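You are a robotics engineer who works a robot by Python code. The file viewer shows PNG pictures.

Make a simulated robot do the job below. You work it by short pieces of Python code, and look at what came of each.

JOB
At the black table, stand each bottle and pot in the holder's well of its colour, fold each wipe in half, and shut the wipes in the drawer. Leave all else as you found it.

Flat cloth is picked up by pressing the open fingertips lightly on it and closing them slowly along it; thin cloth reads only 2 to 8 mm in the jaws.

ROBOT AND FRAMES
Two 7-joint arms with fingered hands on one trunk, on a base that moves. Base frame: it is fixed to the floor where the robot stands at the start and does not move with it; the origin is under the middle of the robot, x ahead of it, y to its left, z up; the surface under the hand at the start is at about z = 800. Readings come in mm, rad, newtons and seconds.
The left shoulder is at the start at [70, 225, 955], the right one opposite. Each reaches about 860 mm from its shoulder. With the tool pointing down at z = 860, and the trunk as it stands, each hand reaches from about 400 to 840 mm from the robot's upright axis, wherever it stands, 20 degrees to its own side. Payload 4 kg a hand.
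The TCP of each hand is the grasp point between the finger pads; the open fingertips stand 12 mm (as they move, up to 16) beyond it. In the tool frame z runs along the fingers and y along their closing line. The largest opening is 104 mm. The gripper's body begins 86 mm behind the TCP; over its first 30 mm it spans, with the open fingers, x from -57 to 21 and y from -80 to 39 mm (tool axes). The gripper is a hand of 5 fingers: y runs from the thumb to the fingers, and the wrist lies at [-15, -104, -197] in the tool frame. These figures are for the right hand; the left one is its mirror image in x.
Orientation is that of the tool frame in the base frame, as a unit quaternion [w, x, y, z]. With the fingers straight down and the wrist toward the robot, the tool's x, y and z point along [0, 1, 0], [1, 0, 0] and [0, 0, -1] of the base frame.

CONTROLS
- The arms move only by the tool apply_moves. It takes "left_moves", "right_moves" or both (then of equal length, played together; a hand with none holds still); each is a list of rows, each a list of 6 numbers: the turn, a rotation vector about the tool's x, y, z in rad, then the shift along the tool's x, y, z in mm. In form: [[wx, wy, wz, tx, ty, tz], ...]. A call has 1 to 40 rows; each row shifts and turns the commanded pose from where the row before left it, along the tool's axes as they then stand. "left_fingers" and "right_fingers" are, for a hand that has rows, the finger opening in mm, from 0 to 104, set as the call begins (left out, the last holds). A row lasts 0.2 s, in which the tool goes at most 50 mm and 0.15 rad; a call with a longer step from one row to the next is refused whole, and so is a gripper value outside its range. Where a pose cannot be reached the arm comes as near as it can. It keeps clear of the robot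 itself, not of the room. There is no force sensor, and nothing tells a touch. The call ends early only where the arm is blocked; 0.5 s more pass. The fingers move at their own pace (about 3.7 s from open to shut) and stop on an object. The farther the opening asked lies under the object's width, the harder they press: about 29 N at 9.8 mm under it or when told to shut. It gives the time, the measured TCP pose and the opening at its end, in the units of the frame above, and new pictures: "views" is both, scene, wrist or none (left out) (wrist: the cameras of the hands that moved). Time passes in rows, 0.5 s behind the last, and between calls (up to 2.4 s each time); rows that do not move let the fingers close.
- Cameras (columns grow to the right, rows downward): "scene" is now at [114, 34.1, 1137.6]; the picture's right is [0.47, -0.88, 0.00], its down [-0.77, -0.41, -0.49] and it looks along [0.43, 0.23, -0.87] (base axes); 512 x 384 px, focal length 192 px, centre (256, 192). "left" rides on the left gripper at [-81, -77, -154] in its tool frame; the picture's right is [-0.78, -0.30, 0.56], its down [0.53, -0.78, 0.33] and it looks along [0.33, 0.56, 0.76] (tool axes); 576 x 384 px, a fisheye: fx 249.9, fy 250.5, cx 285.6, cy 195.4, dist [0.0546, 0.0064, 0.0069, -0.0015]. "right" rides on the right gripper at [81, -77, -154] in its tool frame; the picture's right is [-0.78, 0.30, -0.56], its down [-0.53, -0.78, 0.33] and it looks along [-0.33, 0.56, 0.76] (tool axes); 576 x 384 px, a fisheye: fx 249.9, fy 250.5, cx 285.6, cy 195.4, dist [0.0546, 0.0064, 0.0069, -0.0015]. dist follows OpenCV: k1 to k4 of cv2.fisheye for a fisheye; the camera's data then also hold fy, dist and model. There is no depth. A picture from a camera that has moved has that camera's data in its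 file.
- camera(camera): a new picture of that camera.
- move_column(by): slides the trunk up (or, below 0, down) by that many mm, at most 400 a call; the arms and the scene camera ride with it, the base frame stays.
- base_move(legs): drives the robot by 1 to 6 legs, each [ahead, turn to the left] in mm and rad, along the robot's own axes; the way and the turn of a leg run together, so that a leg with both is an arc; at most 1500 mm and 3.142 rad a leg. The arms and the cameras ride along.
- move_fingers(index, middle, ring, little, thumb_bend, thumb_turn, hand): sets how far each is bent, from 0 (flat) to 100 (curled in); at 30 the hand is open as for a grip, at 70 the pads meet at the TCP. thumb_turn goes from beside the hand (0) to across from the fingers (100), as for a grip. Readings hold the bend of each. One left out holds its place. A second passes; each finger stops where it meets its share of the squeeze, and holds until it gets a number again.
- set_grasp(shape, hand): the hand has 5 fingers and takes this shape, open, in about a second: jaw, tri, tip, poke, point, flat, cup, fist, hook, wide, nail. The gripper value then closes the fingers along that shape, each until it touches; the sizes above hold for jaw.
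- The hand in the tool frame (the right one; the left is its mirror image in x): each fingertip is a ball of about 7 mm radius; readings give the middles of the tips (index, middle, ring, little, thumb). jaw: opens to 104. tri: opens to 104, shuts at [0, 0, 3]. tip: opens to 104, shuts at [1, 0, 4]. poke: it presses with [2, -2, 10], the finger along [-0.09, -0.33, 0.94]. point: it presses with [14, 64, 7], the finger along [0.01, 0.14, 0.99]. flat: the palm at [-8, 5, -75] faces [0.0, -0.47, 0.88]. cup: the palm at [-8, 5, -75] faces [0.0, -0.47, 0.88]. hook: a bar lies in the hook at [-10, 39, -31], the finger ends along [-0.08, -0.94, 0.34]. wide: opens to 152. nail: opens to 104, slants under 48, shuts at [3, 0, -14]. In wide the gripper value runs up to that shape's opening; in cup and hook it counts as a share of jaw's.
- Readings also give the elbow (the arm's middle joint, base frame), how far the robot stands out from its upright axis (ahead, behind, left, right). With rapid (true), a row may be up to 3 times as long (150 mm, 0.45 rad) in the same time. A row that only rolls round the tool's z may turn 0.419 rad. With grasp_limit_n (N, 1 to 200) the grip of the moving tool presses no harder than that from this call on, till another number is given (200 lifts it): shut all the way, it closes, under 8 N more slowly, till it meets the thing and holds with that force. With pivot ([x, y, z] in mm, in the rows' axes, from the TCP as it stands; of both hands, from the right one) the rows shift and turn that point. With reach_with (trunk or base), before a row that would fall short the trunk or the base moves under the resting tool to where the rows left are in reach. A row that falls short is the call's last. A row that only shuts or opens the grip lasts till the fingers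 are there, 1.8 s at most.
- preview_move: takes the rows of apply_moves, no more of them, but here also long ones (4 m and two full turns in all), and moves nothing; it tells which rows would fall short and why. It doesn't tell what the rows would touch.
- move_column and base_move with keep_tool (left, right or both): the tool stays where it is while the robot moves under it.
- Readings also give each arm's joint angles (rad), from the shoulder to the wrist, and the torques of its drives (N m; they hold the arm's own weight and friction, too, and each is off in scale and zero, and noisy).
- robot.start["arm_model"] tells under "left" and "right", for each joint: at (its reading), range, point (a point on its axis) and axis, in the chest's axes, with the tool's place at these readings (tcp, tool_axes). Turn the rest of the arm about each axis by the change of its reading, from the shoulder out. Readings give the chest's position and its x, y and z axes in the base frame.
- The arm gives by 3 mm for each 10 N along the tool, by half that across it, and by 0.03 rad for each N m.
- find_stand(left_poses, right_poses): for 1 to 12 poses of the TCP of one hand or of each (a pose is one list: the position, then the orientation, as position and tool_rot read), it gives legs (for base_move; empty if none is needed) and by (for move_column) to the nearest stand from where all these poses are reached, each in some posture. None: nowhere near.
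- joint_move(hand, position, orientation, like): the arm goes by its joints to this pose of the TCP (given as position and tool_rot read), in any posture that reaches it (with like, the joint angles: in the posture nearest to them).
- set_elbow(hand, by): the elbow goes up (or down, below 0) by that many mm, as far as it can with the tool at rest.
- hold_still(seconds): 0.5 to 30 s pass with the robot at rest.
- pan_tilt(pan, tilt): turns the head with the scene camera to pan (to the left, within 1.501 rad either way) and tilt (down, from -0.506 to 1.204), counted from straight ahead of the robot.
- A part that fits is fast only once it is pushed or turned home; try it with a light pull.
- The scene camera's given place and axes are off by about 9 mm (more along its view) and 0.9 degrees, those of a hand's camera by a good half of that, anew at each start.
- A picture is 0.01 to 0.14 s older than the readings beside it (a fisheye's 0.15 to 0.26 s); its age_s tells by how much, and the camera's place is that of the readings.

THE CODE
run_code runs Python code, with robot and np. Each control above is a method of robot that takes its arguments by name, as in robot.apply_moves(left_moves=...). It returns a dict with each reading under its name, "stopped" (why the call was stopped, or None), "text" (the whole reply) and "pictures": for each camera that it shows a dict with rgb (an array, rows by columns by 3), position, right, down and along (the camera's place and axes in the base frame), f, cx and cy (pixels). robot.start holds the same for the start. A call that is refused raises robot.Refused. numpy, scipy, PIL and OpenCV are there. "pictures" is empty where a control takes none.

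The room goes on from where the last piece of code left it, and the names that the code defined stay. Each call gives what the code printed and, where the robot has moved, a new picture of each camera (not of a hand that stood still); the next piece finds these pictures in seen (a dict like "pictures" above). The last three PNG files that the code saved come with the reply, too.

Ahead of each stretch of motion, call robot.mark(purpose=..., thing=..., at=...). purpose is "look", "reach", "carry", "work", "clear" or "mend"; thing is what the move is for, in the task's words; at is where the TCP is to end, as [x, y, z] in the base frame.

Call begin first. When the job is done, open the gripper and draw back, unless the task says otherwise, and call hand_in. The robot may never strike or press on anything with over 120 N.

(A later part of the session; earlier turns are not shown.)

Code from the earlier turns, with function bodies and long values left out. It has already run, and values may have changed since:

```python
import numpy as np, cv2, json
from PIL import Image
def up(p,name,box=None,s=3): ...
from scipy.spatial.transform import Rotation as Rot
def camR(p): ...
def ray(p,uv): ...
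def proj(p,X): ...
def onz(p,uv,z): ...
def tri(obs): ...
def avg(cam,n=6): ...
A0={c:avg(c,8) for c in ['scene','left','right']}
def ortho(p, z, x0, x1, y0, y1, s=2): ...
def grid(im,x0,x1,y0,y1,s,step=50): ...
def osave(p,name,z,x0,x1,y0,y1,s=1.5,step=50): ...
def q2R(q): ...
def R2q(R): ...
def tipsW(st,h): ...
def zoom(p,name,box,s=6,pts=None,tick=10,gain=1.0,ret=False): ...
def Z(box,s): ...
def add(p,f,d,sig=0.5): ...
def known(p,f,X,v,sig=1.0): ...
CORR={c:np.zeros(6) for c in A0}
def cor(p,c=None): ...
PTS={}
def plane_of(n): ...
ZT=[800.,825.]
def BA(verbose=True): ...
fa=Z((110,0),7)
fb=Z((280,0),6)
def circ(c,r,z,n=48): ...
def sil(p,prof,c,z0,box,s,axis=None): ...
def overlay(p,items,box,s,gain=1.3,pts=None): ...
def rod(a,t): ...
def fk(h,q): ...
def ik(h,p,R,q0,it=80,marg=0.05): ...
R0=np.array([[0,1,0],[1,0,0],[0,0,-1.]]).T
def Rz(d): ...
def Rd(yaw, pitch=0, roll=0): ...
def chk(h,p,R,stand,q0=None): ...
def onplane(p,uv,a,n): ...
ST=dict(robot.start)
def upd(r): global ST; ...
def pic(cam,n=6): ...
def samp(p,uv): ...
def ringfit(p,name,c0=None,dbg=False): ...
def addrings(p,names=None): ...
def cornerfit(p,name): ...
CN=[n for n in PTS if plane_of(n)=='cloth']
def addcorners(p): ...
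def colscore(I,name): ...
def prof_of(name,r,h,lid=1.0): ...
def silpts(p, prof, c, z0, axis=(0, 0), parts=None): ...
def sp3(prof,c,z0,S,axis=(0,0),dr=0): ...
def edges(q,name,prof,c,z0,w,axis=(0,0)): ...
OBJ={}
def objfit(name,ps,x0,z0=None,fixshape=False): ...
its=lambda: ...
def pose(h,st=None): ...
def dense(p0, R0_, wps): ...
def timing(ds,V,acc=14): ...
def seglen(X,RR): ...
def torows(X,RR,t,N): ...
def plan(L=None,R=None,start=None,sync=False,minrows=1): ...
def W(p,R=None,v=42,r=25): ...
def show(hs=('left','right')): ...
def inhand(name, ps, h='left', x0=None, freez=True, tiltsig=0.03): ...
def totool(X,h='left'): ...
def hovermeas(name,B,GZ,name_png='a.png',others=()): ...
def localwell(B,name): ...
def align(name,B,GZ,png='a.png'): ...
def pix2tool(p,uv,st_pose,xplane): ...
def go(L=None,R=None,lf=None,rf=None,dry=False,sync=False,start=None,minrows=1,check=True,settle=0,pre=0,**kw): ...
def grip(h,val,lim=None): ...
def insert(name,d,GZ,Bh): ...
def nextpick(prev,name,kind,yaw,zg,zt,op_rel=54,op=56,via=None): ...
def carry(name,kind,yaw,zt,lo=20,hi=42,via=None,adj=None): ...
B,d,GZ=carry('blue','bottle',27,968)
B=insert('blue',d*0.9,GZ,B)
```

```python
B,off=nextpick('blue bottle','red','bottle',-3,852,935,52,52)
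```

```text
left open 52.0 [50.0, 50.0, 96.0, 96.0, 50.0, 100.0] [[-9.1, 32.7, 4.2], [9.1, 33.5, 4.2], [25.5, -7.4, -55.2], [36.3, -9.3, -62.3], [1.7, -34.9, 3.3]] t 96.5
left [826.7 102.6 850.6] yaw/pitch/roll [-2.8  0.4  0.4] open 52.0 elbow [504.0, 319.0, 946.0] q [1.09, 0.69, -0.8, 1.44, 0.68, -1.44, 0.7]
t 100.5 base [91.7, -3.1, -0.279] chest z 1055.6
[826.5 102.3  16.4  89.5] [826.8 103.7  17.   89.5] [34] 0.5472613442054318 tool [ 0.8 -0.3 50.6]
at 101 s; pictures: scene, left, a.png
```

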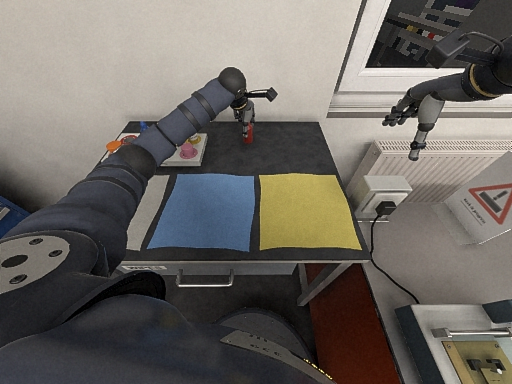

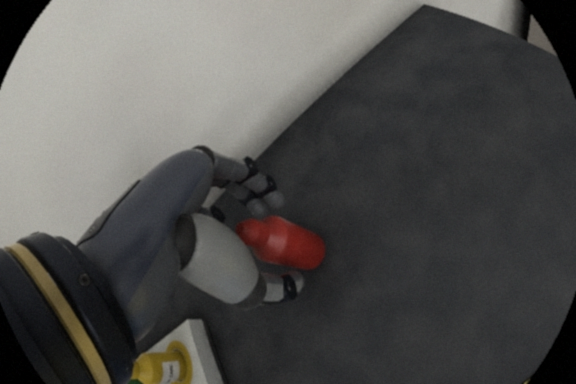

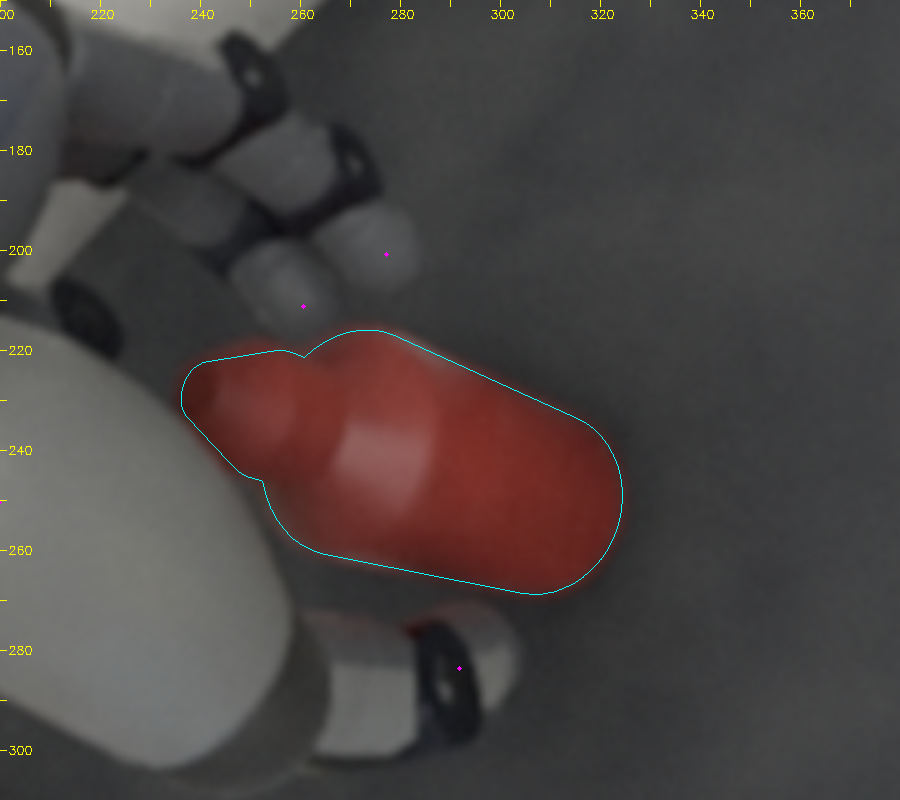

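```python
B,d,GZ=carry('red','bottle',30,968)
```

```text
left open 28.3 [61.0, 61.0, 96.0, 97.0, 58.0, 100.0] [[-8.1, 18.9, 4.1], [9.2, 18.8, 4.7], [25.0, -7.2, -57.5], [35.8, -7.8, -63.8], [-0.2, -23.8, 3.1]] t 102.0
left [742.2 527.9 883.8] yaw/pitch/roll [29.7 -0.3  0.1] open 25.9 elbow [336.0, 503.0, 1048.0] q [0.74, 1.53, -0.61, 1.38, 1.13, -1.17, 0.69]
t 106.6 base [91.6, -3.1, -0.279] chest z 1054.7
[[-8.7, 18.7, 3.5], [9.2, 18.8, 4.7], [25.4, -5.2, -64.7], [36.4, -5.2, -70.8], [-1.0, -22.6, 2.8]]
held [742.3, 527.52, 833.17, 0.02, 0.01, 0.7, 0.7] [18] 0.68 tool [-0.4  0.2 50.6]
well local [740.4 528.4 827.9] [-0.6, 0.29, 0.14, 0.03] ['blue', 'green', 'teal'] MOVE [-1.9  0.9]
at 107 s; pictures: scene, left, a.png
```

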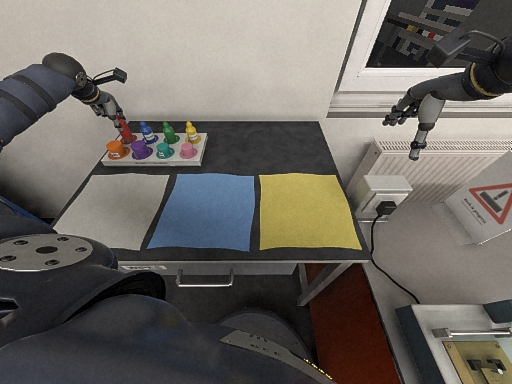

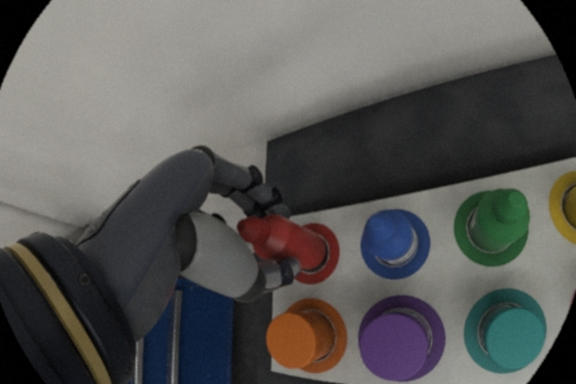

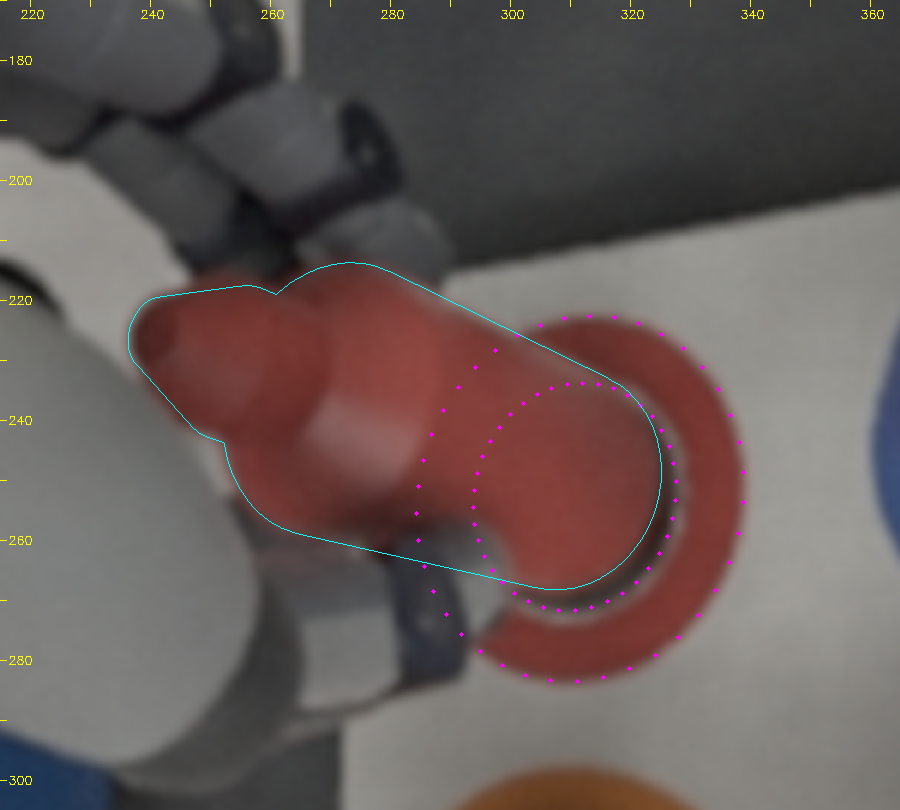

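```python
B=insert('red',d*0.9,GZ,B)
```

```text
left [741.  528.7 859.2] yaw/pitch/roll [29.7 -0.3  0.1] open 25.9 elbow [333.0, 504.0, 1049.0] q [0.68, 1.55, -0.65, 1.39, 1.14, -1.09, 0.72]
t 107.8 base [91.7, -3.1, -0.279] chest z 1054.7
z err 0.9 mask change 66 of 410 [[-8.7, 18.7, 3.5], [9.2, 18.8, 4.7], [25.4, -5.2, -64.7], [36.4, -5.2, -70.8], [-1.0, -22.6, 2.8]]
holder [0.07, 0.3, -0.62, 0.0] ['blue', 'green', 'teal']
at 108 s; pictures: scene, left, a.png
```

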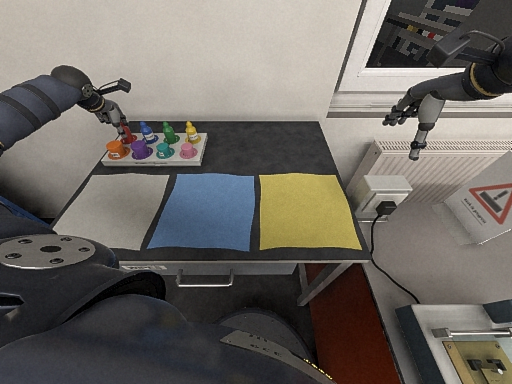

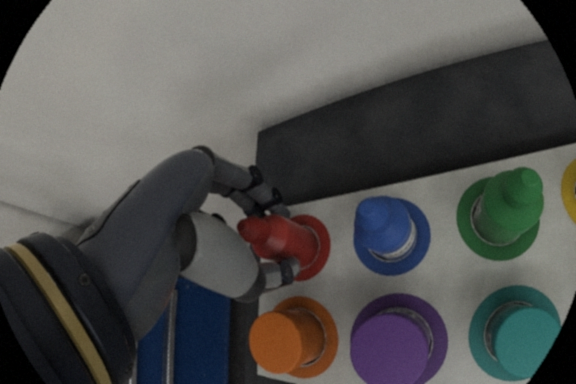

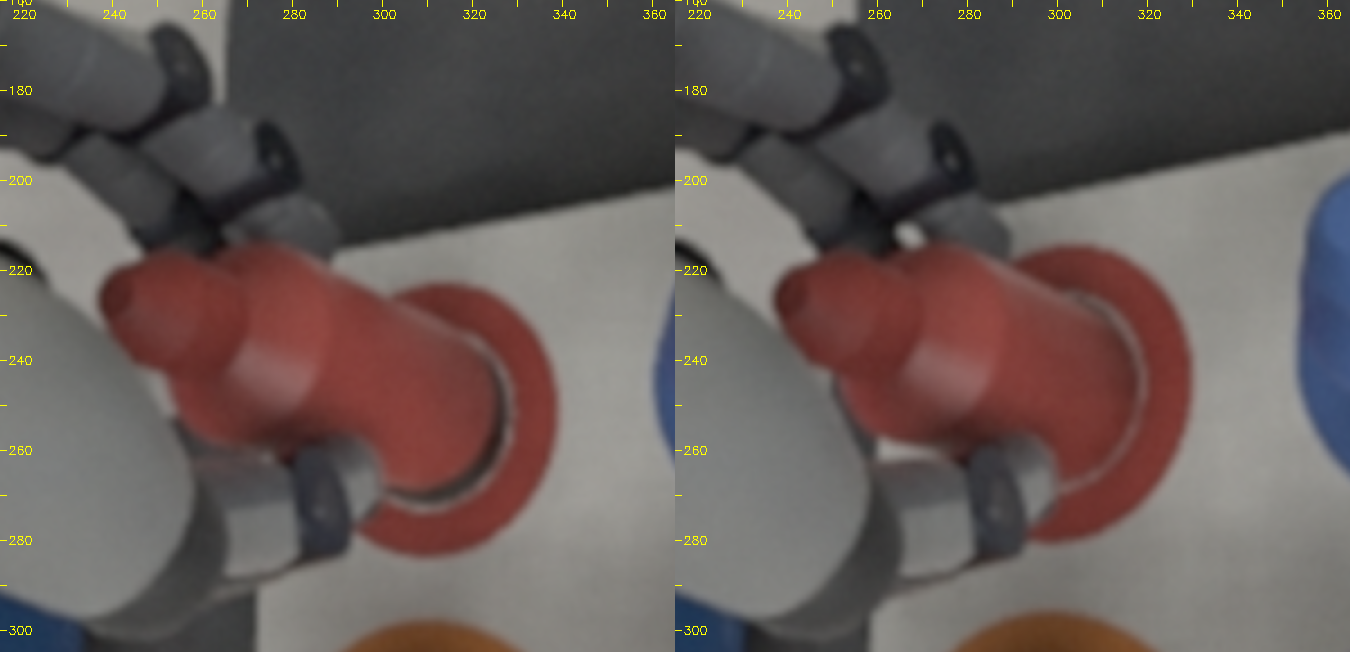

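```python
TH=7.5
def UV(u,v,z): return Rz(TH)@np.array([u,v,z],float)
def toUV(X): return np.array(X,float)@Rz(TH)
for n in CN+['hNR','hFR','tFL','tFR']: print(n,toUV(PTS[n]))
print('table near',toUV(onz(cor(A0['scene']),fa(55,826),800)),toUV(onz(cor(A0['scene']),fb(1130,1335),800)),'robot',toUV([89.4,-3.2,0]))
QL=ST['left_joint angles']; QR=ST['right_joint angles']
QRm=[0.94,0.69,0.75,1.94,-0.67,1.67,-0.86]
for su,sv,hd in [(-90,70,2),(-60,90,0)]:
    b=UV(su,sv,0); st_=(b[0],b[1],TH+hd,1055); print('stand',su,sv,hd)
    for nm,vc in (('white',370),('blue',101),('yellow',-170)):
        for h,sg,q0 in (('left',1,[0.94,0.69,-0.75,1.94,0.67,-1.67,0.86]),('right',-1,QRm)):
            s=''
            for u,z,pt in ((523,812,0),(540,940,0),(440,825,25)):
                q,e,P,mg=chk(h,UV(u,vc+sg*98,z),Rd(TH,pt),st_,q0); s+=' e%.0f m%.2f elb%s |'%(e,mg,toUV(P[3]).round())
            print('  ',nm,h,s)
```

```text
bFL [653.6 220.8 802. ]
bFR [644.4 -29.5 801.5]
bNL [400.7 231.9 801.3]
bNR [392.  -17.3 801.5]
wFL [649.1 494.8 801.4]
wFR [649.4 244.6 801.4]
wNL [395.2 496.2 801.5]
wNR [396.3 247.8 801.2]
yFL [648.8 -45.1 801.2]
yFR [ 648.8 -295.8  801.6]
yNL [395.4 -42.3 801.5]
yNR [ 394.6 -292.4  801.5]
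hNR [686.8 149.7 827.8]
hFR [842.2 148.7 827.8]
tFL [969.3 504.4 800. ]
tFR [ 972.  -307.4  800. ]
table near [375.7 505.3 800. ] [ 375.4 -309.2  800. ] robot [ 88.2 -14.8   0. ]
stand -90 70 2
   white left  e0 m0.84 elb[126. 571. 952.] | e0 m0.65 elb[ 160.  567. 1022.] | e0 m0.43 elb[ -11.  624. 1008.] |
   white right  e670 m0.05 elb[  83. -410.  870.] | e0 m0.05 elb[ 278.  -11. 1124.] | e0 m0.08 elb[ 288.  -21. 1097.] |
   blue left  e0 m0.61 elb[241. 464. 959.] | e0 m0.57 elb[ 259.  460. 1067.] | e0 m0.28 elb[153. 484. 852.] |
   blue right  e0 m0.66 elb[ 289. -289. 1063.] | e0 m0.72 elb[ 281. -282. 1136.] | e478 m0.05 elb[ 176. -400.  944.] |
   yellow left  e0 m0.21 elb[ 291.  226. 1004.] | e0 m0.17 elb[ 288.  214. 1103.] | e0 m0.25 elb[239. 239. 869.] |
   yellow right  e742 m0.05 elb[ 177. -423. 1076.] | e0 m0.46 elb[ 167. -429. 1083.] | e0 m0.12 elb[   7. -459.  932.] |
stand -60 90 0
   white left  e0 m0.78 elb[137. 604. 959.] | e0 m0.63 elb[ 172.  601. 1023.] | e0 m0.28 elb[  23.  645. 1076.] |
   white right  e0 m0.15 elb[ 324.  -33. 1068.] | e0 m0.13 elb[ 311.  -28. 1140.] | e0 m0.07 elb[ 312.  -11. 1108.] |
   blue left  e0 m0.55 elb[278. 488. 967.] | e0 m0.54 elb[ 292.  484. 1083.] | e0 m0.18 elb[184. 486. 832.] |
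   blue right  e0 m0.64 elb[ 300. -294. 1061.] | e0 m0.70 elb[ 292. -287. 1138.] | e366 m0.05 elb[ 210. -378.  956.] |
   yellow left  e0 m0.23 elb[ 328.  240. 1008.] | e0 m0.21 elb[ 325.  232. 1113.] | e0 m0.21 elb[253. 232. 847.] |
   yellow right  e752 m0.05 elb[ 179. -419. 1069.] | e0 m0.45 elb[ 166. -426. 1079.] | e779 m0.05 elb[ 116. -447. 1029.] |
at 108 s; pictures: none, as the robot has not moved
```

```python
def chestT():
    A=np.array(ST['chest axes']); hd=np.degrees(ST['robot x, y, heading'][2]); c=np.array(ST['chest position']); return c,hd
def longrows(h,poses):
    p,Rm=pose(h); rows=[]
    for p2,R2 in poses:
        rows.append(np.r_[Rot.from_matrix(Rm.T@R2).as_rotvec(),Rm.T@(np.array(p2)-p)].tolist()); p,Rm=np.array(p2),R2
    return rows
def future(poses,stand):
    c,hd=chestT(); b=UV(stand[0],stand[1],stand[3]); M=Rz(hd)@Rz(TH+stand[2]).T
    return [(c+M@(np.array(p)-b),M@Rm) for p,Rm in poses]
def pv(stand,L=None,R=None):
    a={}
    if L: a['left_moves']=longrows('left',future(L,stand))
    if R: a['right_moves']=longrows('right',future(R,stand))
    t=robot.preview_move(**a)['text']; return t.split('\nleft fingertips')[0].split('\nright fingertips')[0]
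def foldposes(vc,sg,yaw=0):
    return [(UV(u,vc+sg*98,z),Rd(TH+yaw,pt)) for u,z,pt in ((523,900,0),(523,812,0),(560,930,0),(450,825,25),(420,900,25))]
for stand in [(-90,70,2,1055),(-70,90,0,1055),(-90,70,2,1120)]:
    print('STAND',stand)
    for nm,vc in (('white',370),('blue',101),('yellow',-170)):
        print(' ',nm,'L',pv(stand,L=foldposes(vc,1))[:300]); print(' ',nm,'R',pv(stand,R=foldposes(vc,-1))[:300])
```

```text
STAND (-90, 70, 2, 1055)
  white L every row is in reach
  white R right hand would fall short: row 3 (row 3: the arm would meet the robot's body; short by 19.0 mm and 0.0 rad; another posture of the arm reaches the last pose; with reach_with the robot looks for a place from which the rows are in reach)
  blue L every row is in reach
  blue R every row is in reach
  yellow L left hand would fall short: row 1, 2, 3, 4 (row 1: the arm would meet the other arm; short by 94.0 mm and 0.105 rad; another posture of the arm reaches the last pose; with reach_with the robot looks for a place from which the rows are in reach)
  yellow R every row is in reach
STAND (-70, 90, 0, 1055)
  white L every row is in reach
  white R every row is in reach
  blue L every row is in reach
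  blue R every row is in reach
  yellow L left hand would fall short: row 1, 2, 3, 4 (row 1: the arm would meet the other arm; short by 90.0 mm and 0.087 rad; another posture of the arm reaches the last pose; with reach_with the robot looks for a place from which the rows are in reach)
  yellow R every row is in reach
STAND (-90, 70, 2, 1120)
  white L every row is in reach
  white R right hand would fall short: row 3 (row 3: the arm would meet the robot's body; short by 8.0 mm and 0.0 rad; another posture of the arm reaches the last pose; with reach_with the robot looks for a place from which the rows are in reach)
  blue L every row is in reach
  blue R every row is in reach
  yellow L left hand would fall short: row 1, 2, 3, 4, 5 (row 1: the arm would meet the other arm; short by 78.0 mm and 0.087 rad; another posture of the arm reaches the last pose; with reach_with the robot looks for a place from which the rows are in reach)
  yellow R every row is in reach
at 108 s; pictures: scene
```

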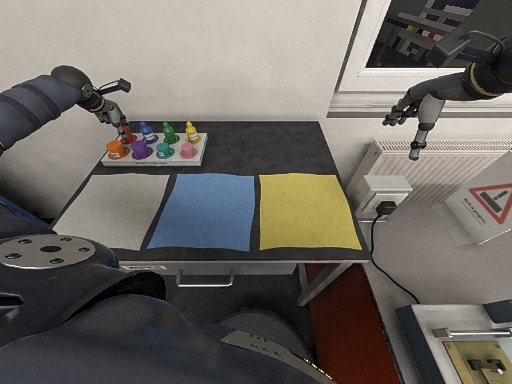

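```python
stand=(-70,97,0,1055)
for yw in (10,15):
    for nm,vc in (('white',370),('blue',101),('yellow',-170)):
        print(yw,nm,pv(stand,L=foldposes(vc,1,-yw),R=foldposes(vc,-1,yw))[:400])
seqL=sum([foldposes(vc,1,-15) for vc in (370,101,-170)],[]); seqR=sum([foldposes(vc,-1,15) for vc in (370,101,-170)],[])
print(pv(stand,L=seqL,R=seqR))
# cloth outlines from the early pictures
def clothmask(p,name,z,box,s=2):
    u0,u1,v0,v1=box
    us=np.arange(u1,u0,-1/s); vs=np.arange(v1,v0,-1/s); U,V=np.meshgrid(us,vs,indexing='ij')
    X=np.stack([U,V,np.full_like(U,z)],-1)@Rz(TH).T
    uv=proj(cor(p),X).astype(np.float32)
    return cv2.remap(np.clip(p['rgb'],0,255).astype(np.uint8),uv[...,0],uv[...,1],cv2.INTER_CUBIC)
def tview(p,box,z=801.5,s=2,step=50,gain=1.0):
    im=clothmask(p,None,z,box,s)
    if gain!=1: im=(255*(im/255.)**(1/gain)).astype(np.uint8)
    return grid(np.ascontiguousarray(im),*box,s,step)
Bs=pic('scene')
Image.fromarray(tview(Bs,(360,720,-330,530),s=1.8,step=25)).save('a.png')
```

```text
10 white every row is in reach
10 blue right hand would fall short: row 4 (row 4: joint 5 at its end (1 is at the shoulder); short by 9.0 mm and 0.035 rad; another posture of the arm reaches the last pose; with reach_with the robot looks for a place from which the rows are in reach)
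10 yellow every row is in reach
15 white every row is in reach
15 blue right hand would fall short: row 4 (row 4: joint 5 at its end (1 is at the shoulder); short by 11.0 mm and 0.035 rad; another posture of the arm reaches the last pose; with reach_with the robot looks for a place from which the rows are in reach)
15 yellow every row is in reach
right hand would fall short: row 9 (row 9: joint 5 at its end (1 is at the shoulder); short by 11.0 mm and 0.035 rad; another posture of the arm reaches the last pose; with reach_with the robot looks for a place from which the rows are in reach)
at 108 s; pictures: scene, a.png
```

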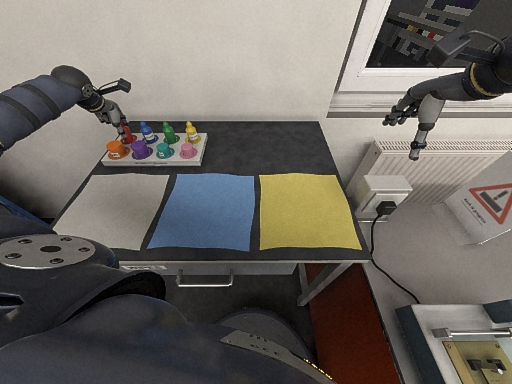

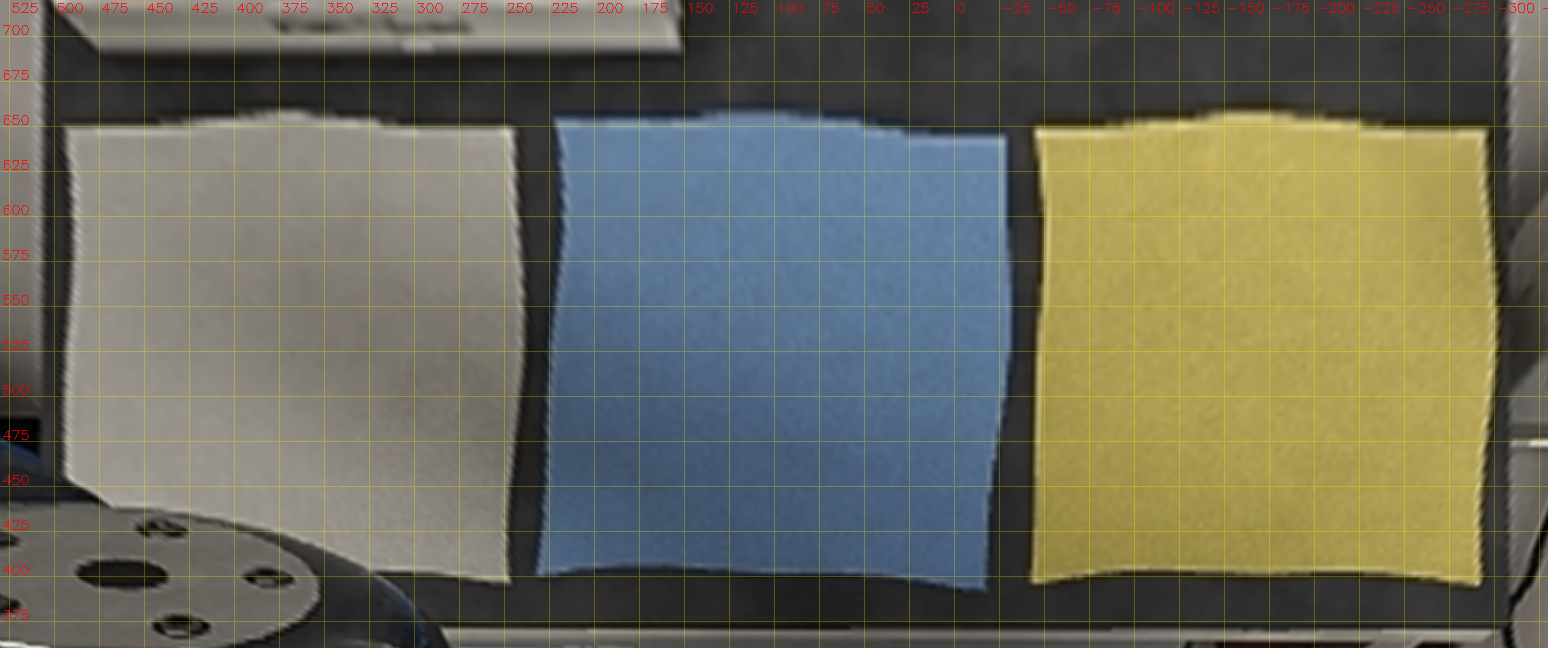

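```python
def tposes(vc,vd,sg,yaw):
    return [(UV(u,v+sg*100,z),Rd(TH+yaw,pt)) for u,v,z,pt in ((430,vc,880,0),(430,vc,812,0),(470,vc,950,0),(200,vd,950,0),(200,vd,790,0),(300,vd,680,0),(300,vd,880,0))]
for stand in [(-215,100,0,1055),(-215,100,0,1000),(-215,100,0,950)]:
    for nm,vc in (('white',370),('blue',101),('yellow',-170)):
        print(stand,nm,pv(stand,L=tposes(vc,100,1,-12),R=tposes(vc,100,-1,12))[:500])
stand=(-70,97,0,1055)
for pt in (15,20):
    f_=lambda sg:[(UV(u,101+sg*98,z),Rd(TH-sg*12,p_)) for u,z,p_ in ((523,900,0),(523,812,0),(560,930,0),(520,860,pt/2),(450,825,pt),(420,900,pt))]
    print(pt,pv(stand,L=f_(1),R=f_(-1))[:300])
```

```text
(-215, 100, 0, 1055) white right hand would fall short: row 3 (row 3: the arm would meet the robot's body; short by 12.0 mm and 0.0 rad; another posture of the arm reaches the last pose; with reach_with the robot looks for a place from which the rows are in reach)
(-215, 100, 0, 1055) blue every row is in reach
(-215, 100, 0, 1055) yellow left hand would fall short: row 3 (row 3: the arm would meet the robot's body; short by 15.0 mm and 0.0 rad; another posture of the arm reaches the last pose; with reach_with the robot looks for a place from which the rows are in reach)
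right hand would fall short: row 3 (row 3: joint 7 at its end (1 is at the shoulder); short by 41.0 mm and 0.0 rad; another posture of the arm reaches the last pose; with reach_with the robot looks for a place from which the rows are in reach)
(-215, 100, 0, 1000) white right hand would fall short: row 3 (row 3: the arm would meet the robot's body; short by 36.0 mm and 0.0 rad; another posture of the arm reaches the last pose; with reach_with the robot looks for a place from which the rows are in reach)
(-215, 100, 0, 1000) blue every row is in reach
(-215, 100, 0, 1000) yellow left hand would fall short: row 3 (row 3: the arm would meet the robot's body; short by 39.0 mm and 0.0 rad; another posture of the arm reaches the last pose; with reach_with the robot looks for a place from which the rows are in reach)
right hand would fall short: row 3 (row 3: joint 7 at its end (1 is at the shoulder); short by 63.0 mm and 0.0 rad; another posture of the arm reaches the last pose; with reach_with the robot looks for a place from which the rows are in reach)
(-215, 100, 0, 950) white right hand would fall short: row 3 (row 3: the arm would meet the robot's body; short by 61.0 mm and 0.0 rad; another posture of the arm reaches the last pose; with reach_with the robot looks for a place from which the rows are in reach)
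(-215, 100, 0, 950) blue every row is in reach
(-215, 100, 0, 950) yellow left hand would fall short: row 3 (row 3: the arm would meet the robot's body; short by 65.0 mm and 0.0 rad; another posture of the arm reaches the last pose; with reach_with the robot looks for a place from which the rows are in reach)
right hand would fall short: row 3 (row 3: joint 7 at its end (1 is at the shoulder); short by 84.0 mm and 0.017 rad; another posture of the arm reaches the last pose; with reach_with the robot looks for a place from which the rows are in reach)
15 every row is in reach
20 every row is in reach
at 108 s; pictures: scene
```

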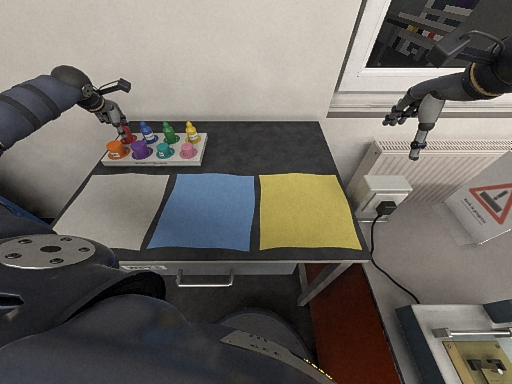

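```python
p0,R_=pose('left')
robot.mark(purpose='clear',thing='red bottle',at=[p0[0],p0[1],940])
grip('left',50)
stand=(-70,97,0,1055)
(pL,RL),(pR,RR_)=future([(UV(510,466,940),Rd(TH-12)),(UV(510,268,940),Rd(TH+12))],stand)
print(pL,pR)
go(L=[W([p0[0],p0[1],945],R_,v=30,r=25),W(pL,RL)],R=[W(pR,RR_)],rf=64,settle=1)
BL=pic('left'); Bs=pic('scene')
zoom(Bs,'a.png',(90,100,230,190),9,None,tick=20,gain=1.2)
```

```text
left open 50.0 [51.0, 51.0, 96.0, 97.0, 51.0, 100.0] [[-8.9, 32.0, 4.2], [8.2, 32.0, 4.2], [25.1, -6.7, -56.3], [37.1, -7.8, -63.2], [0.4, -33.5, 3.2]] t 109.3
[748.5 192.3 939.7] [694.    2.  939.7]
left [749.3 192.4 940.2] yaw/pitch/roll [-27.6   0.1   0.2] open 50.0 elbow [450.0, 420.0, 985.0] q [1.06, 1.05, -0.6, 1.69, 1.2, -1.47, 0.22]
right [694.1   1.7 939.8] yaw/pitch/roll [-3.6  0.  -0.3] open 65.0 elbow [420.0, -265.0, 1104.0] q [1.72, -0.14, -1.5, 1.19, -2.04, 1.4, -2.0]
t 112.5 base [91.6, -3.1, -0.279] chest z 1054.6
at 113 s; pictures: scene, right, left, a.png
```

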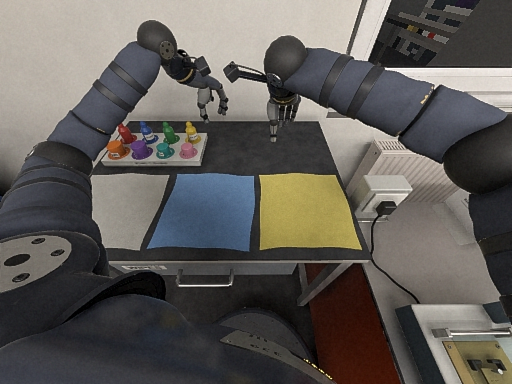

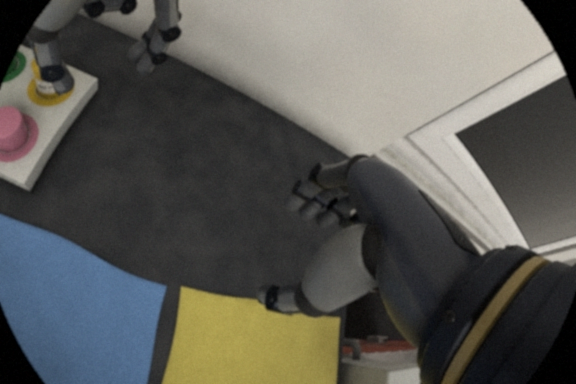

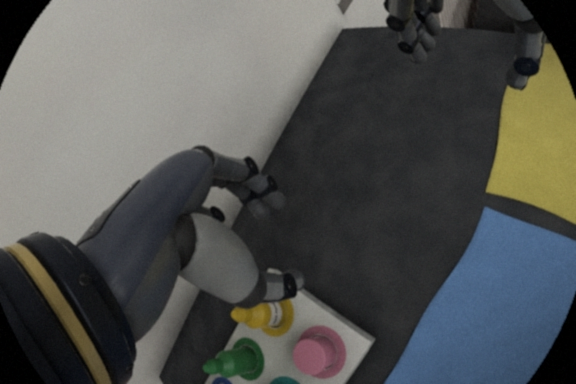

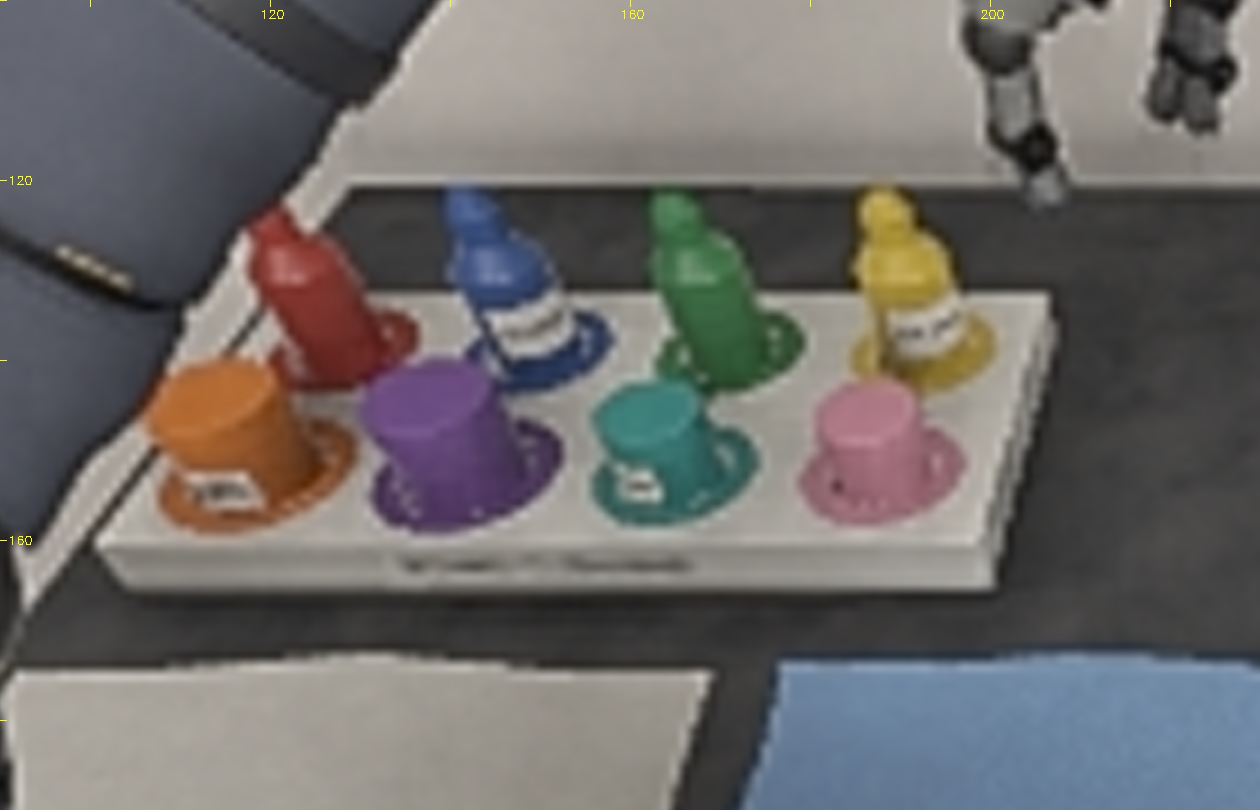

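```python
c,hd=chestT(); cu=toUV(c); dv=np.array([-70-cu[0],97-cu[1]]); hb=np.degrees(np.arctan2(-dv[1],-dv[0])); dist=np.linalg.norm(dv)
legs=[[0,float(np.radians(hb-(hd-TH)))],[-float(dist),0],[0,float(np.radians(-hb))]]; print(legs)
robot.mark(purpose='reach',thing='white wipe',at=UV(510,466,940).tolist())
r=upd(robot.base_move(legs=legs)); show(); print(toUV(ST['chest position']),toUV(ST['left_position']),toUV(ST['right_position']))
r=upd(robot.pan_tilt(pan=0.1,tilt=0.95))
r=upd(robot.set_grasp(shape='jaw',hand='left'))
C={c_:pic(c_) for c_ in ['scene','left','right']}
print(ST['left_fingertips'],ST['right_fingertips'])
ims=[tview(C[k],(360,760,-60,530),s=1.2,step=50) for k in ('scene','left','right')]
Image.fromarray(np.vstack([np.hstack(ims[:2]),np.hstack([ims[2],0*ims[2]])])).save('a.png')
```

```text
[[0, -0.20290667466817638], [-193.6121130153251, 0], [0, 0.6128063685677511]]
left [445.6 528.5 939.9] yaw/pitch/roll [-4.6  0.3 -0.1] open 50.0 elbow [80.0, 618.0, 984.0] q [1.06, 1.05, -0.6, 1.68, 1.21, -1.46, 0.21]
right [470.9 332.2 939.9] yaw/pitch/roll [20.  -0.  -0.2] open 65.0 elbow [327.0, -22.0, 1104.0] q [1.72, -0.13, -1.5, 1.19, -2.04, 1.39, -2.0]
t 116.8 base [-84.1, 86.6, 0.13] chest z 1054.6
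[ -69.7   96.9 1054.6] [510.8 465.8 939.9] [510.2 267.9 939.9]
[[-6.0, 58.2, 3.1], [10.6, 58.1, 4.6], [27.7, 49.2, 2.0], [43.7, 47.6, -15.0], [0.2, -59.1, 1.2]] [[6.0, 38.6, 3.4], [-11.2, 39.1, 4.3], [-26.8, 40.4, -0.2], [-43.8, 40.6, -11.7], [0.9, -39.8, 3.1]]
at 120 s; pictures: scene, right, left, a.png
```

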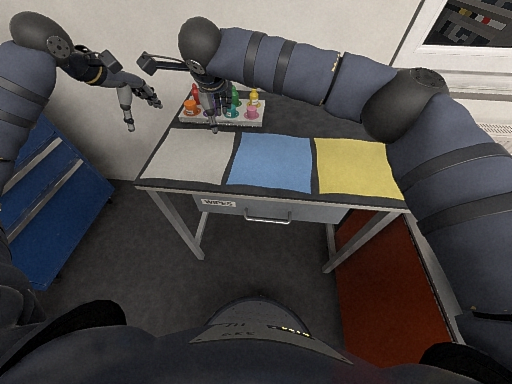

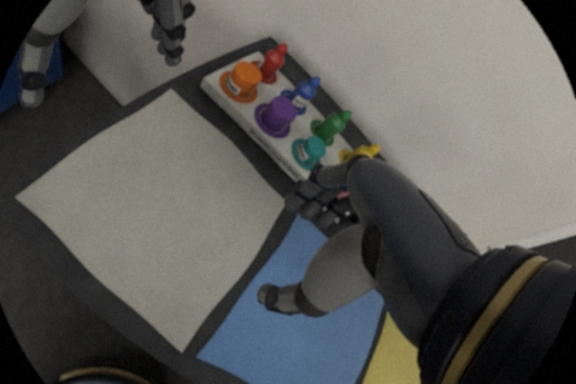

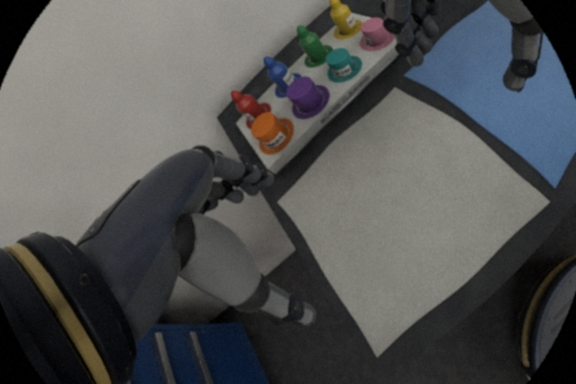

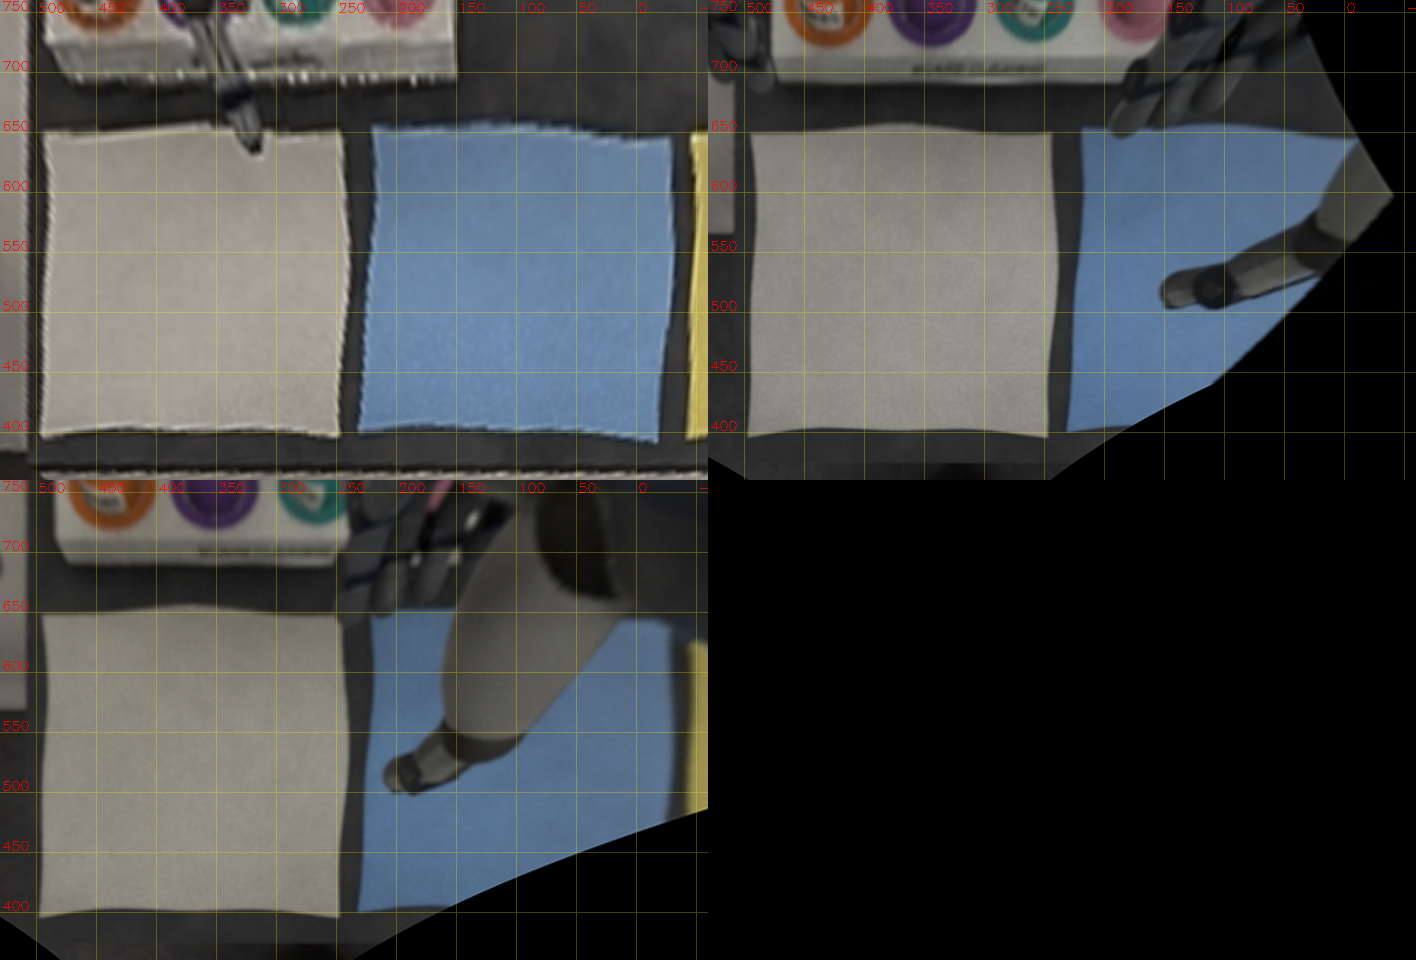

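```python
for p in C.values(): print(p['cam'],addcorners(p))
BA(False); print({k:(v[:3].round(1).tolist(),np.degrees(v[3:]).round(2).tolist()) for k,v in CORR.items()},ZT)
def showuv(hs=('left','right')):
    for h in hs:
        p,Rm=pose(h); e=Rot.from_matrix(Rz(-TH)@Rm@R0.T).as_euler('ZYX',degrees=True)
        print(h,'uv',toUV(p),'ypr',np.round([e[0],-e[1],e[2]],1),'open',ST[h+'_opening'],'tips z',tipsW(ST,h)[:,2].round(1),'tq',ST[h+'_joint torques'])
robot.mark(purpose='reach',thing='white wipe',at=UV(524,466,811).tolist())
go(L=[W(UV(524,466,850),Rd(TH-12),v=30),W(UV(524,466,817),Rd(TH-12),v=14)],R=[W(UV(524,268,850),Rd(TH+12),v=30),W(UV(524,268,817),Rd(TH+12),v=14)],lf=64,settle=2)
showuv(); print(ST['left_fingertips'],ST['right_fingertips'])
def two(name='a.png',box=(150,90,576,384),s=1.8,gain=1.3,n=4):
    L=pic('left',n); R=pic('right',n)
    bl=box; br=(576-box[2],box[1],576-box[0],box[3])
    Image.fromarray(np.hstack([zoom(L,None,bl,s,gain=gain,ret=True,tick=20),zoom(R,None,br,s,gain=gain,ret=True,tick=20)])).save(name)
    return L,R
L_,R_=two(box=(180,0,576,384))
```

```text
scene ['bFL', 'bFR', 'bNL', 'bNR', 'wFL', 'wFR', 'wNL', 'wNR', 'yFL', 'yNL']
left ['bFL', 'wFL', 'wFR']
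right ['wFL', 'wNR']
{'scene': ([-4.1, 4.2, -3.9], [0.66, 0.21, -0.28]), 'left': ([4.7, 0.4, -1.0], [-0.4, 0.66, -0.1]), 'right': ([1.9, -5.0, -2.9], [-0.21, -0.46, 0.5])} [np.float64(799.9415812922406), np.float64(827.7272808083449)]
left [458.5 530.9 817.1] yaw/pitch/roll [-4.6  0.3 -0.1] open 62.5 elbow [58.0, 614.0, 944.0] q [0.8, 1.05, -0.64, 1.66, 1.11, -1.18, 0.19]
right [484.5 334.2 816.2] yaw/pitch/roll [19.4 -0.1 -0.2] open 65.0 elbow [329.0, -17.0, 1041.0] q [1.53, -0.15, -1.66, 1.15, -2.18, 1.22, -1.91]
t 122.5 base [-84.1, 86.6, 0.13] chest z 1054.6
left uv [523.9 466.5 817.1] ypr [-12.1   0.3  -0.1] open 62.5 tips z [813.  813.4 817.1 828.8 814.3] tq [12.89, 6.74, 7.39, 2.1, -0.24, 0.92, 0.02]
right uv [524.  268.1 816.2] ypr [11.9 -0.1 -0.2] open 65.0 tips z [812.7 811.9 816.4 828.  813.2] tq [18.73, -0.7, 5.6, 0.37, -0.63, -0.28, 0.11]
[[-6.2, 38.2, 4.3], [10.8, 38.3, 3.9], [26.9, 40.0, 0.2], [42.5, 40.8, -11.6], [0.3, -38.4, 2.6]] [[6.0, 38.6, 3.4], [-11.2, 39.1, 4.3], [-26.8, 40.4, -0.2], [-43.8, 40.6, -11.7], [0.9, -39.8, 3.1]]
at 123 s; pictures: scene, right, left, a.png
```

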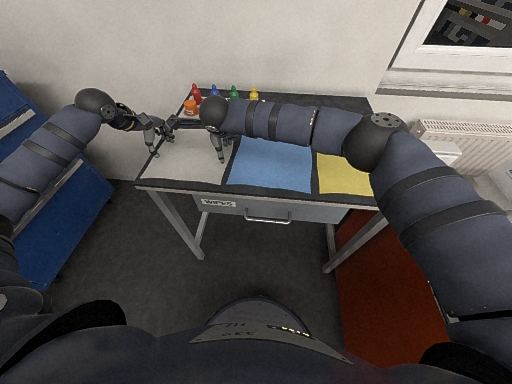

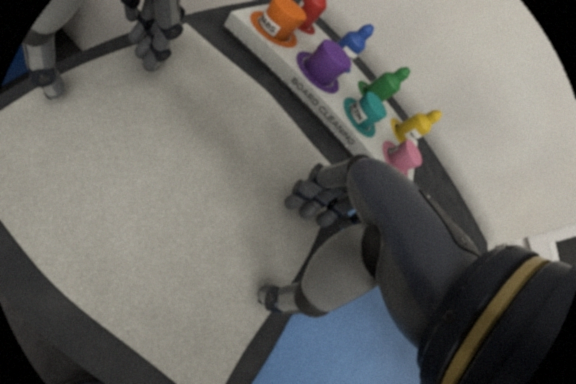

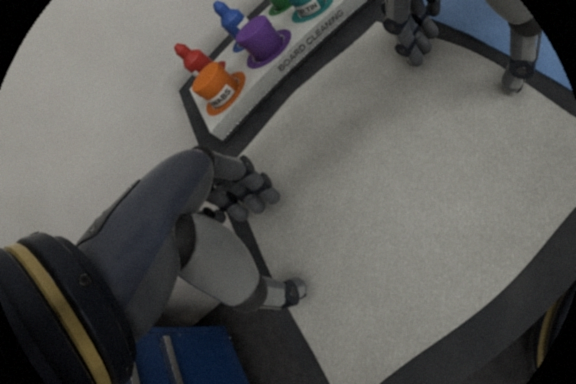

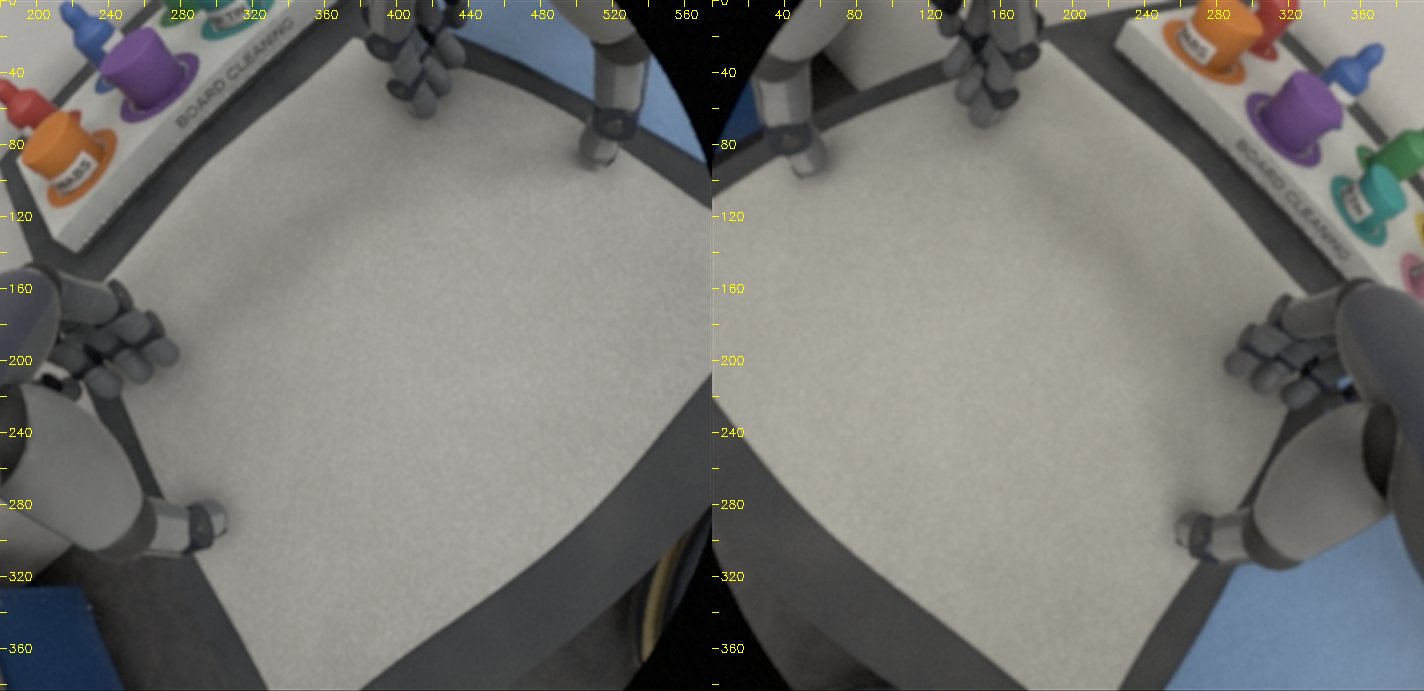

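```python
robot.mark(purpose='work',thing='white wipe',at=UV(524,466,810).tolist())
dzL=pose('left')[0][2]-810; dzR=pose('right')[0][2]-810
r=upd(robot.apply_moves(left_moves=[[0,0,0,0,0,dzL*0.6],[0,0,0,0,0,dzL*0.4],[0]*6],right_moves=[[0,0,0,0,0,dzR*0.6],[0,0,0,0,0,dzR*0.4],[0]*6]))
showuv(); print(ST['left_fingertips'],ST['right_fingertips'])
```

```text
left uv [524.1 465.6 812.4] ypr [-12.1   0.4  -0.1] open 62.5 tips z [808.4 808.8 812.5 824.2 809.6] tq [11.35, 7.19, 6.2, 1.64, -0.33, 0.41, -0.05]
right uv [523.9 267.9 812.6] ypr [11.9  0.1 -0.1] open 65.0 tips z [809.2 808.4 812.9 824.4 809.5] tq [16.38, -0.95, 4.48, 0.25, -0.15, -0.06, 0.11]
[[-6.2, 38.2, 4.3], [10.8, 38.3, 3.9], [26.9, 40.0, 0.2], [42.5, 40.8, -11.6], [-0.6, -40.3, 2.5]] [[6.0, 38.6, 3.4], [-11.2, 39.1, 4.3], [-26.8, 40.4, -0.2], [-43.8, 40.6, -11.7], [0.9, -39.8, 3.1]]
at 124 s; pictures: scene, right, left
```

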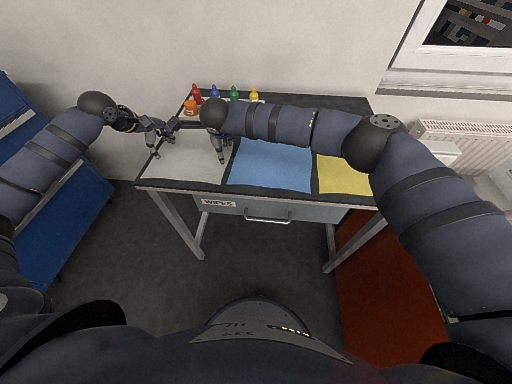

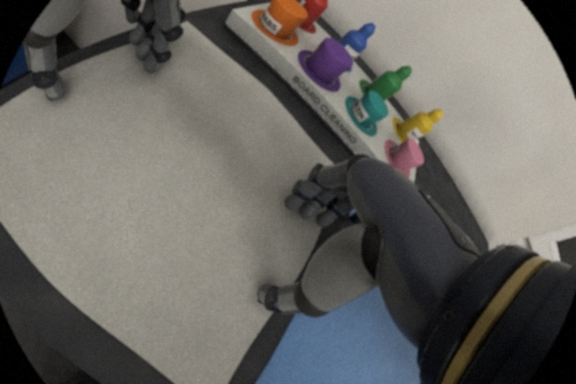

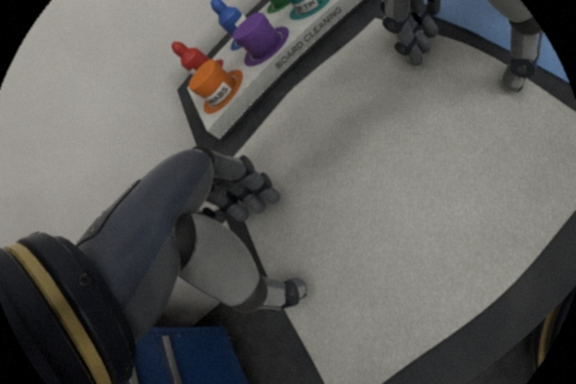

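```python
r=upd(robot.apply_moves(left_moves=[[0]*6]*11,right_moves=[[0]*6]*11,left_fingers=0,right_fingers=0,grasp_limit_n=20))
showuv(); print(ST['left_fingertips'],ST['right_fingertips'],ST['left_bend'],ST['right_bend'])
L_,R_=two(box=(180,0,576,384))
Image.fromarray(np.hstack([zoom(L_,None,(220,170,340,300),6,gain=1.3,ret=True),zoom(R_,None,(236,170,356,300),6,gain=1.3,ret=True)])).save('b.png')
```

```text
left uv [523.6 465.6 812.9] ypr [-12.1   0.4  -0.1] open 11.5 tips z [809.6 809.9 812.  825.7 809. ] tq [11.89, 7.28, 6.11, 1.75, -0.33, 0.7, 0.03]
right uv [523.4 268.2 813.2] ypr [11.9 -0.  -0.2] open 20.2 tips z [809.6 808.4 812.3 824.7 810.7] tq [15.63, -0.29, 4.05, 0.16, -0.13, -0.02, 0.13]
[[-5.8, 16.9, 3.4], [11.0, 13.9, 3.1], [27.3, 1.1, 0.9], [42.8, 2.7, -12.8], [-0.2, -13.0, 3.8]] [[6.1, 22.8, 3.6], [-11.4, 7.9, 4.8], [-27.6, 0.2, 1.0], [-42.6, 2.3, -11.4], [-0.1, -24.8, 2.5]] [63.0, 65.0, 71.0, 72.0, 68.0, 100.0] [58.0, 68.0, 71.0, 72.0, 58.0, 100.0]
at 126 s; pictures: scene, right, left, a.png, b.png
```

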